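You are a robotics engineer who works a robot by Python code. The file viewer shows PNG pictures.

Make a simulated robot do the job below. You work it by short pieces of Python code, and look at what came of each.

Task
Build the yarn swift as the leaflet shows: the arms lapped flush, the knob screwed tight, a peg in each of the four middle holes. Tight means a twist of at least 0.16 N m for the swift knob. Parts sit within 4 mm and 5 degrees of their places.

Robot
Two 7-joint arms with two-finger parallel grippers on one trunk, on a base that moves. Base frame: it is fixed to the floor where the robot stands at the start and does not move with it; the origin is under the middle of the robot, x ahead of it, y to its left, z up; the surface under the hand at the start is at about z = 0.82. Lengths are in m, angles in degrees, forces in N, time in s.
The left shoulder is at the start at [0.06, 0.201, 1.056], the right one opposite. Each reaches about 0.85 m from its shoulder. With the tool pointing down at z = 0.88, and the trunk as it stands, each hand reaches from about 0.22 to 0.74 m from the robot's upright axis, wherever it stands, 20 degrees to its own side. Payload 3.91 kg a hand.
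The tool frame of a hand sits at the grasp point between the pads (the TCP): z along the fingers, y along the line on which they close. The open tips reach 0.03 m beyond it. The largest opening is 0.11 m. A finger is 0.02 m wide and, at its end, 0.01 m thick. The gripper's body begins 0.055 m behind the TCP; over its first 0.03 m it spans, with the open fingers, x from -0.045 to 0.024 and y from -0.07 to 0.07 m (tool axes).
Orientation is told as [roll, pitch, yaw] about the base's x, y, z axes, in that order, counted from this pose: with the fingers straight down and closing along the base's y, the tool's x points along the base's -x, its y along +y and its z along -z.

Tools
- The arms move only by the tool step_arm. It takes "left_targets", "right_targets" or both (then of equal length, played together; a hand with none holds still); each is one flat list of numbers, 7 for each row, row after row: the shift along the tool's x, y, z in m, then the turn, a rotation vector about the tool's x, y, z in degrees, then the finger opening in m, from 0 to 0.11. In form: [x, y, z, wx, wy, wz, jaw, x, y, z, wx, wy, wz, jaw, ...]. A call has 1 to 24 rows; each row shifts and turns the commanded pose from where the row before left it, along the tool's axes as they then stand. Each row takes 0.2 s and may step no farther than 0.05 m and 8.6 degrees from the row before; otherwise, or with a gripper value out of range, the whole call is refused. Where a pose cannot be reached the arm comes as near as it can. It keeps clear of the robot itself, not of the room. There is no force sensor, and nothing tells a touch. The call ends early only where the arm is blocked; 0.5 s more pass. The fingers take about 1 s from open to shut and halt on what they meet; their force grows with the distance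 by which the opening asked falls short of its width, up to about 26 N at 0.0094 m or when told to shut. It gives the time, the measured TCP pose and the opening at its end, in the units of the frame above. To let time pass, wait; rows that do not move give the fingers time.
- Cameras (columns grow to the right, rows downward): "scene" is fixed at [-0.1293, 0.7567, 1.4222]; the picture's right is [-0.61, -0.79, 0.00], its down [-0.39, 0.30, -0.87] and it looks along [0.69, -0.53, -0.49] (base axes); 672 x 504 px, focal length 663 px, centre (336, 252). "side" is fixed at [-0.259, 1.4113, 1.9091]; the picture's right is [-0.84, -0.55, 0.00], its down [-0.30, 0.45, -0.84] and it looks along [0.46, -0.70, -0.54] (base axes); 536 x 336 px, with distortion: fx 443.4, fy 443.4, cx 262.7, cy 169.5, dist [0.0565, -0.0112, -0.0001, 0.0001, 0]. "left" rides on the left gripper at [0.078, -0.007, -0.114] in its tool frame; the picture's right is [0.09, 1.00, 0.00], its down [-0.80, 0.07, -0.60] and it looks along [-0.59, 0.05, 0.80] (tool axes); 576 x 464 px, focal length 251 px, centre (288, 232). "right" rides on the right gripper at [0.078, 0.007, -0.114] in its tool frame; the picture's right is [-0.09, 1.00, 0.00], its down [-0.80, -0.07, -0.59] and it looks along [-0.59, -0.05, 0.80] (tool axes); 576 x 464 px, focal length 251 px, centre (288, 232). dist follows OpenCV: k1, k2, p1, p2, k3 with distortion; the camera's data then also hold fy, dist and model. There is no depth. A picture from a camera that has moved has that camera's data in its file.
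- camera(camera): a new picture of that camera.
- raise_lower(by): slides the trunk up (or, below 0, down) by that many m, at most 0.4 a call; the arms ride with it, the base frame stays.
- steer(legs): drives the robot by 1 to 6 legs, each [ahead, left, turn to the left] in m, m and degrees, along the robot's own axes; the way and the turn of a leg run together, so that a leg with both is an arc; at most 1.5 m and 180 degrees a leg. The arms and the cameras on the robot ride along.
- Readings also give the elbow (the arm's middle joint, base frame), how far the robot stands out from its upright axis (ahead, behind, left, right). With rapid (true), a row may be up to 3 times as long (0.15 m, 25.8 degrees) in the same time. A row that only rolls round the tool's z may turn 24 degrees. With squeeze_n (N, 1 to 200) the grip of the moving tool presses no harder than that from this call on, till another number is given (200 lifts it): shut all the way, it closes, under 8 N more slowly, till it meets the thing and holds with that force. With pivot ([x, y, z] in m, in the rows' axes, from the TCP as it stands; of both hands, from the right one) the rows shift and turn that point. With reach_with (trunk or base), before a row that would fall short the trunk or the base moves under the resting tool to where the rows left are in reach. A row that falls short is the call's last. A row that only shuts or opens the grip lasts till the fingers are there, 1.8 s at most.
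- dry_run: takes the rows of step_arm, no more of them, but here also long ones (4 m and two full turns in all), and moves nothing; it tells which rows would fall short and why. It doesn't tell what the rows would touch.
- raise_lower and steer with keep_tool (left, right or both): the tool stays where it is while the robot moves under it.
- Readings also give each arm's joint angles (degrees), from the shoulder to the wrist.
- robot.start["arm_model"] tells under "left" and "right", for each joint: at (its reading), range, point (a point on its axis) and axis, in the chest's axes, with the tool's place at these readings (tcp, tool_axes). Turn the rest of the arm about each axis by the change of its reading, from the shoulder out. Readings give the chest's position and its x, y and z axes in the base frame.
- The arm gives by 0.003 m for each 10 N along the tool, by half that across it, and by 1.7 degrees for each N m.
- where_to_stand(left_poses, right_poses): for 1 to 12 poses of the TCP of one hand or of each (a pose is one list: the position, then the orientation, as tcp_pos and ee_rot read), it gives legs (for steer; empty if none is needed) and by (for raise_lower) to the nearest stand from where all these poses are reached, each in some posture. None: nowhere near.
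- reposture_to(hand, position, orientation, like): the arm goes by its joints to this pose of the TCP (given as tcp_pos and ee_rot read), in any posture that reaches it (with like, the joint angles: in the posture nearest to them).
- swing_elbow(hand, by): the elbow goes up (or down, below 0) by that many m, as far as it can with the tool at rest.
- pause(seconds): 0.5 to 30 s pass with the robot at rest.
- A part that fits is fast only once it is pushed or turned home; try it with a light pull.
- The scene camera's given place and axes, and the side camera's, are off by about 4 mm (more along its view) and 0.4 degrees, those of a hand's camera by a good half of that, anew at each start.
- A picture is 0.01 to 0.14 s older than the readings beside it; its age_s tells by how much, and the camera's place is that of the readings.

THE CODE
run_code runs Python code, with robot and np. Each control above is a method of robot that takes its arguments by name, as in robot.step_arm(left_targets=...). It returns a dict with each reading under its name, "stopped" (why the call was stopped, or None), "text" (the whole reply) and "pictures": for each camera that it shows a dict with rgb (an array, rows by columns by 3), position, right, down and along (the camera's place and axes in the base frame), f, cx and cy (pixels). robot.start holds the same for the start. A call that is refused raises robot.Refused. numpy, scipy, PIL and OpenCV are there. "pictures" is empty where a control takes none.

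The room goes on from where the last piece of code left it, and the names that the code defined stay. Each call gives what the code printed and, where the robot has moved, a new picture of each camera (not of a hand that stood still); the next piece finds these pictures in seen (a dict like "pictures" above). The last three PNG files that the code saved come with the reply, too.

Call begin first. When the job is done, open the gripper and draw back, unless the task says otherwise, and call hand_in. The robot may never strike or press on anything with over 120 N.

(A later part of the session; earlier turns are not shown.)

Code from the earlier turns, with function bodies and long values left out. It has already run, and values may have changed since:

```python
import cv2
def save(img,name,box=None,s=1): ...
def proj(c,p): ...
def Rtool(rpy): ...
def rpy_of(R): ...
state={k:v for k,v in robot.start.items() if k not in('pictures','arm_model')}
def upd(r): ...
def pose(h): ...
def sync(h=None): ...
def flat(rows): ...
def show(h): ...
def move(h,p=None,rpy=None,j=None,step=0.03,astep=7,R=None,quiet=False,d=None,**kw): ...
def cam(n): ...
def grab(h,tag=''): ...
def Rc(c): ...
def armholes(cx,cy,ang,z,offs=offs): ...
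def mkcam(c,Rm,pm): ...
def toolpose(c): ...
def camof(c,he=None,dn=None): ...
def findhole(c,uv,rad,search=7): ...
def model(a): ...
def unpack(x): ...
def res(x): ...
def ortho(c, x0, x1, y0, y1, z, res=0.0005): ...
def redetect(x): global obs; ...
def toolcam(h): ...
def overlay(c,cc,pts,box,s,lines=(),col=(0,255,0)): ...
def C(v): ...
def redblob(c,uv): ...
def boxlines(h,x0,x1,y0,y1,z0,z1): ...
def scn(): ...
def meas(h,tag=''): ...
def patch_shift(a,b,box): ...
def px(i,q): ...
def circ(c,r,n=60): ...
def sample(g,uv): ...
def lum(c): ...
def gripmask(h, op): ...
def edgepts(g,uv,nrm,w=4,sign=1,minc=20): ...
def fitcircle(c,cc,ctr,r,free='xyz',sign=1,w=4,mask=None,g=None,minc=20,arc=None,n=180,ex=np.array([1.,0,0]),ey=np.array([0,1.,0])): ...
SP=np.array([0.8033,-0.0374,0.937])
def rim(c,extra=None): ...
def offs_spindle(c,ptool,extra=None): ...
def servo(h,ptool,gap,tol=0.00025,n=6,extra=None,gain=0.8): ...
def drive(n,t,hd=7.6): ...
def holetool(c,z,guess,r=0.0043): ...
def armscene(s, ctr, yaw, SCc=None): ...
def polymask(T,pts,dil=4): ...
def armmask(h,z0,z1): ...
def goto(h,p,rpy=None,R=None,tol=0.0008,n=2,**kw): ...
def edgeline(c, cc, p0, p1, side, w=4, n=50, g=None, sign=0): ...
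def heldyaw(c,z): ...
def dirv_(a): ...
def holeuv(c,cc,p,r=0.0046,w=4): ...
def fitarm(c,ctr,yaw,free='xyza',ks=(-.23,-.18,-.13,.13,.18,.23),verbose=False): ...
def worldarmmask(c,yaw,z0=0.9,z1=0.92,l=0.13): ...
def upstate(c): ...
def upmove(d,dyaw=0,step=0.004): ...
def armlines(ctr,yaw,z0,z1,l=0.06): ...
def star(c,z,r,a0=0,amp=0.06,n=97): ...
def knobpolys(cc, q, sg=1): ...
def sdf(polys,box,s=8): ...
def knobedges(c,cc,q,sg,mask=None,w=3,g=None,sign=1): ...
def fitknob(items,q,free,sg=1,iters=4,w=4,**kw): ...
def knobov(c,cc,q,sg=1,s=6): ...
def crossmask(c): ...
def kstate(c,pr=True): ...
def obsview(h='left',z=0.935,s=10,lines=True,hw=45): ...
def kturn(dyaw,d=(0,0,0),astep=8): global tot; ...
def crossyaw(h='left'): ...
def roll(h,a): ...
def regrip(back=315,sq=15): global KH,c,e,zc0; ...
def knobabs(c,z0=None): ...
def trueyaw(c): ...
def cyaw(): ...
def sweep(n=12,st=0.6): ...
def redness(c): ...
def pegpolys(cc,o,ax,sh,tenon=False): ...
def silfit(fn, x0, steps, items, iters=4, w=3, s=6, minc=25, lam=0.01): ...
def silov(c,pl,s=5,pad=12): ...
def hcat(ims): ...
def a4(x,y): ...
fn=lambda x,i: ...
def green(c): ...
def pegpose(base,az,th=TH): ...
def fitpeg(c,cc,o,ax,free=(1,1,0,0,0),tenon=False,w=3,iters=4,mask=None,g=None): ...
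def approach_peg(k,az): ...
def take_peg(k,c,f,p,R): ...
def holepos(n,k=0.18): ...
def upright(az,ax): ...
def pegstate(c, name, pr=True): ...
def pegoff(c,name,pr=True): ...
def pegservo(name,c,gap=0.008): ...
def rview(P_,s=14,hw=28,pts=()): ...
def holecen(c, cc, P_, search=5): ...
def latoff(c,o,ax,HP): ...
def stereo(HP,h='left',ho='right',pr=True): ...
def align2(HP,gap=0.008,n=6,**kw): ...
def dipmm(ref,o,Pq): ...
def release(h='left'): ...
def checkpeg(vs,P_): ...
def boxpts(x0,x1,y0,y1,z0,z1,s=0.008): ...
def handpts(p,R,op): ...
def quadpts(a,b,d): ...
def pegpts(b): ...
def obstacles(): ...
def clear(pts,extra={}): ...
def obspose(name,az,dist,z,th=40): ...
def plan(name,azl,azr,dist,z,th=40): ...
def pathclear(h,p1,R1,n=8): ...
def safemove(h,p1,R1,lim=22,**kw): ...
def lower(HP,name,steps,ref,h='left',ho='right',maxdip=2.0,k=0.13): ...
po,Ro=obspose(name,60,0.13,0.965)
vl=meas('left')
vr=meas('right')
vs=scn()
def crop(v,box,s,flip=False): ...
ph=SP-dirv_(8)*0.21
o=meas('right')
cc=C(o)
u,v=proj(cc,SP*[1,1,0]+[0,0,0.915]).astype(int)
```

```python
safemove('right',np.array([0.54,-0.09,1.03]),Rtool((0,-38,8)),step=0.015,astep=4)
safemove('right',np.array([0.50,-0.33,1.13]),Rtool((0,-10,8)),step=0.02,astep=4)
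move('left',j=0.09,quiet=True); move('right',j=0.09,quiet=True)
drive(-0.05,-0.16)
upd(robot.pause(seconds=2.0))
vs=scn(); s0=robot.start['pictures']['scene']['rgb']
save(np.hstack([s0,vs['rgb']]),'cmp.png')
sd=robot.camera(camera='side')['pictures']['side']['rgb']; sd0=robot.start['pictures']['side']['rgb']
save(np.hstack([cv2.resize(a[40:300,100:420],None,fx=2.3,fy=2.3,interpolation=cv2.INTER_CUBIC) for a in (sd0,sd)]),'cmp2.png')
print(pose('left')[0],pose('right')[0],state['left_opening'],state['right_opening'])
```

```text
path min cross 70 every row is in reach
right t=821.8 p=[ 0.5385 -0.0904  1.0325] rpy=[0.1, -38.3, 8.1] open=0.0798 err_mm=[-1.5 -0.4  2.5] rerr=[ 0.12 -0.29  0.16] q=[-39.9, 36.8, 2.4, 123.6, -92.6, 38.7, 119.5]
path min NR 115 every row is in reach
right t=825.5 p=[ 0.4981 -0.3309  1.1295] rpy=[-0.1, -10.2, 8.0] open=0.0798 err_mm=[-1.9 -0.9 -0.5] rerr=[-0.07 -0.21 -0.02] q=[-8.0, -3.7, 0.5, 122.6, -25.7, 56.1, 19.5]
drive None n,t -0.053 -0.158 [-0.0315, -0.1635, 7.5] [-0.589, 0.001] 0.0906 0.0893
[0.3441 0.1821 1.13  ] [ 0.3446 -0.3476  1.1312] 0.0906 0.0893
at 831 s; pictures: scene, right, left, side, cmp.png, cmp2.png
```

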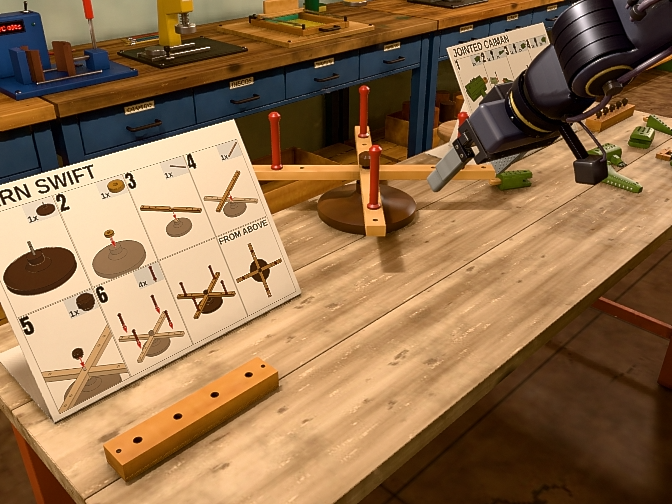

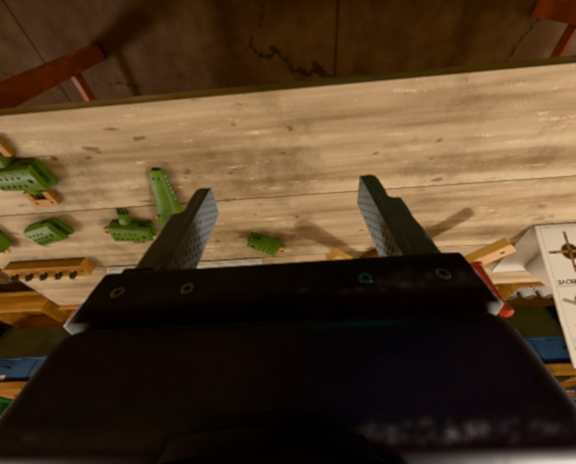

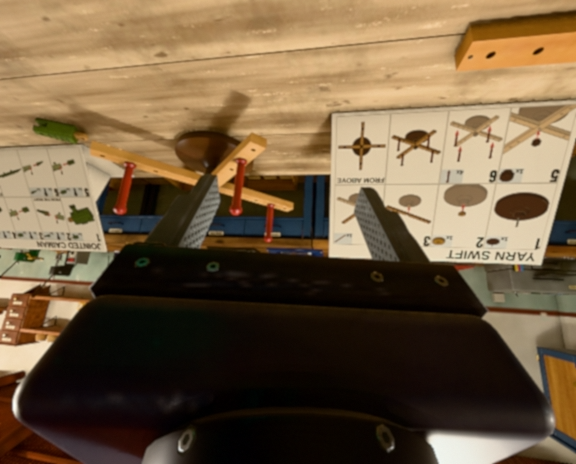

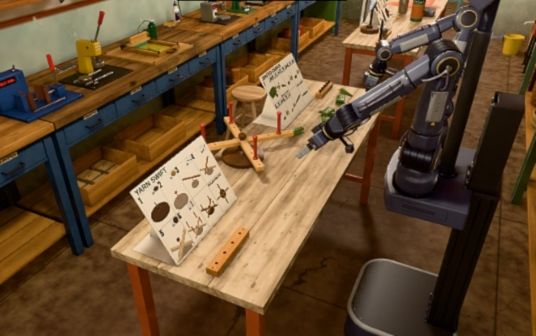

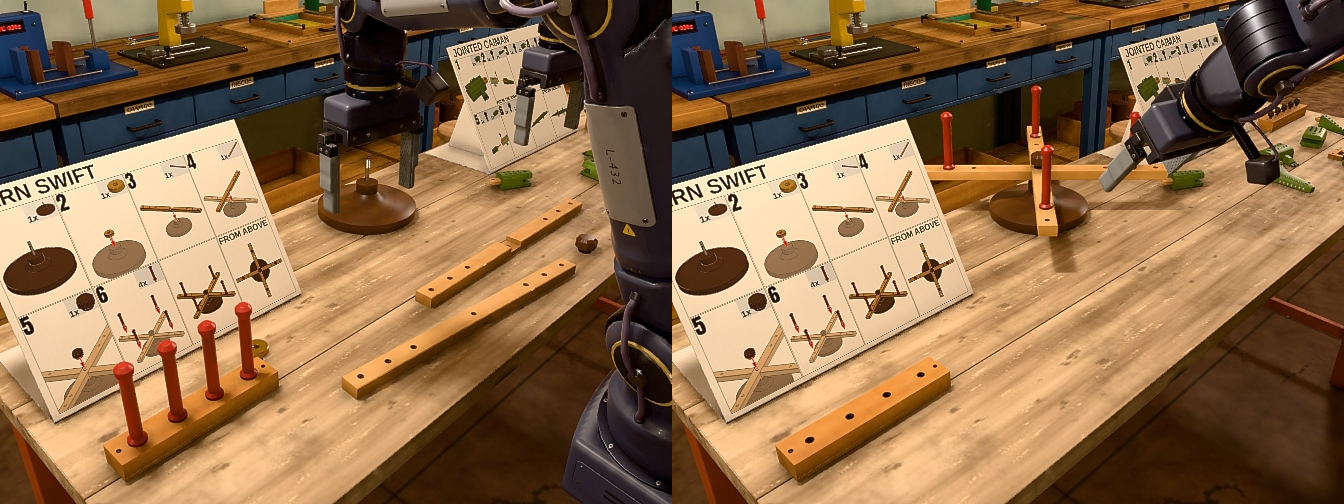

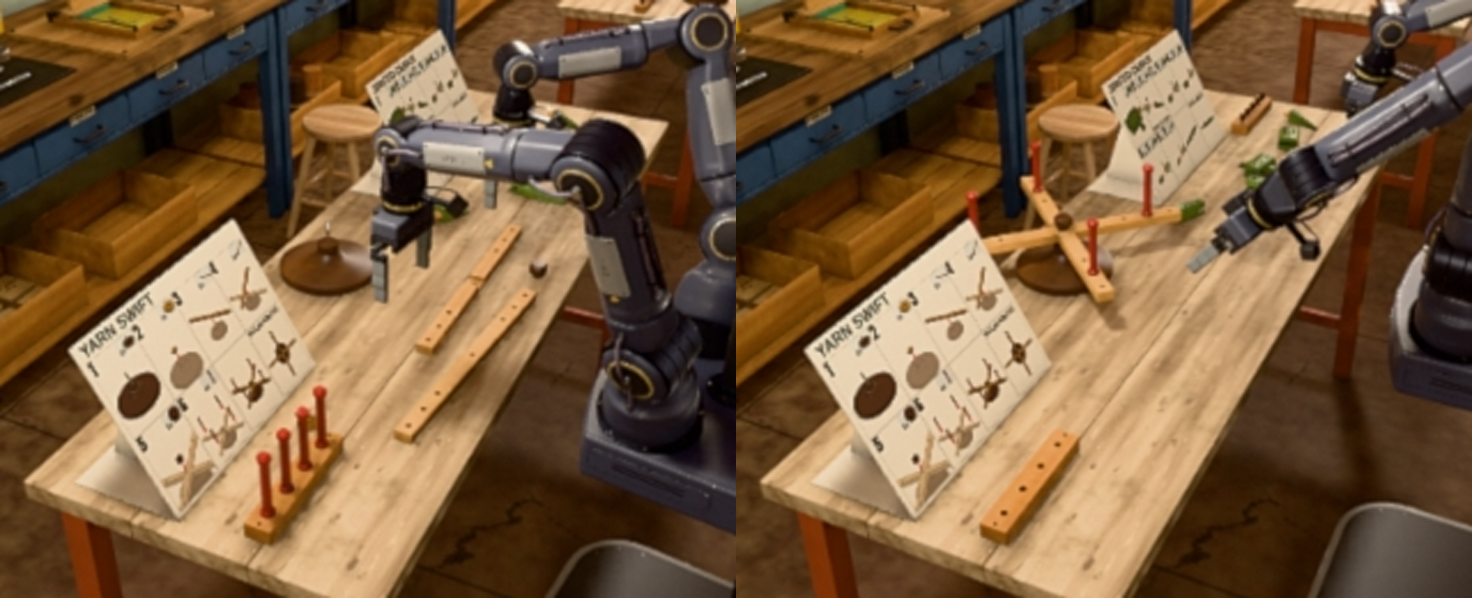

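Request:
hand_in()

```text
Handed in.
```

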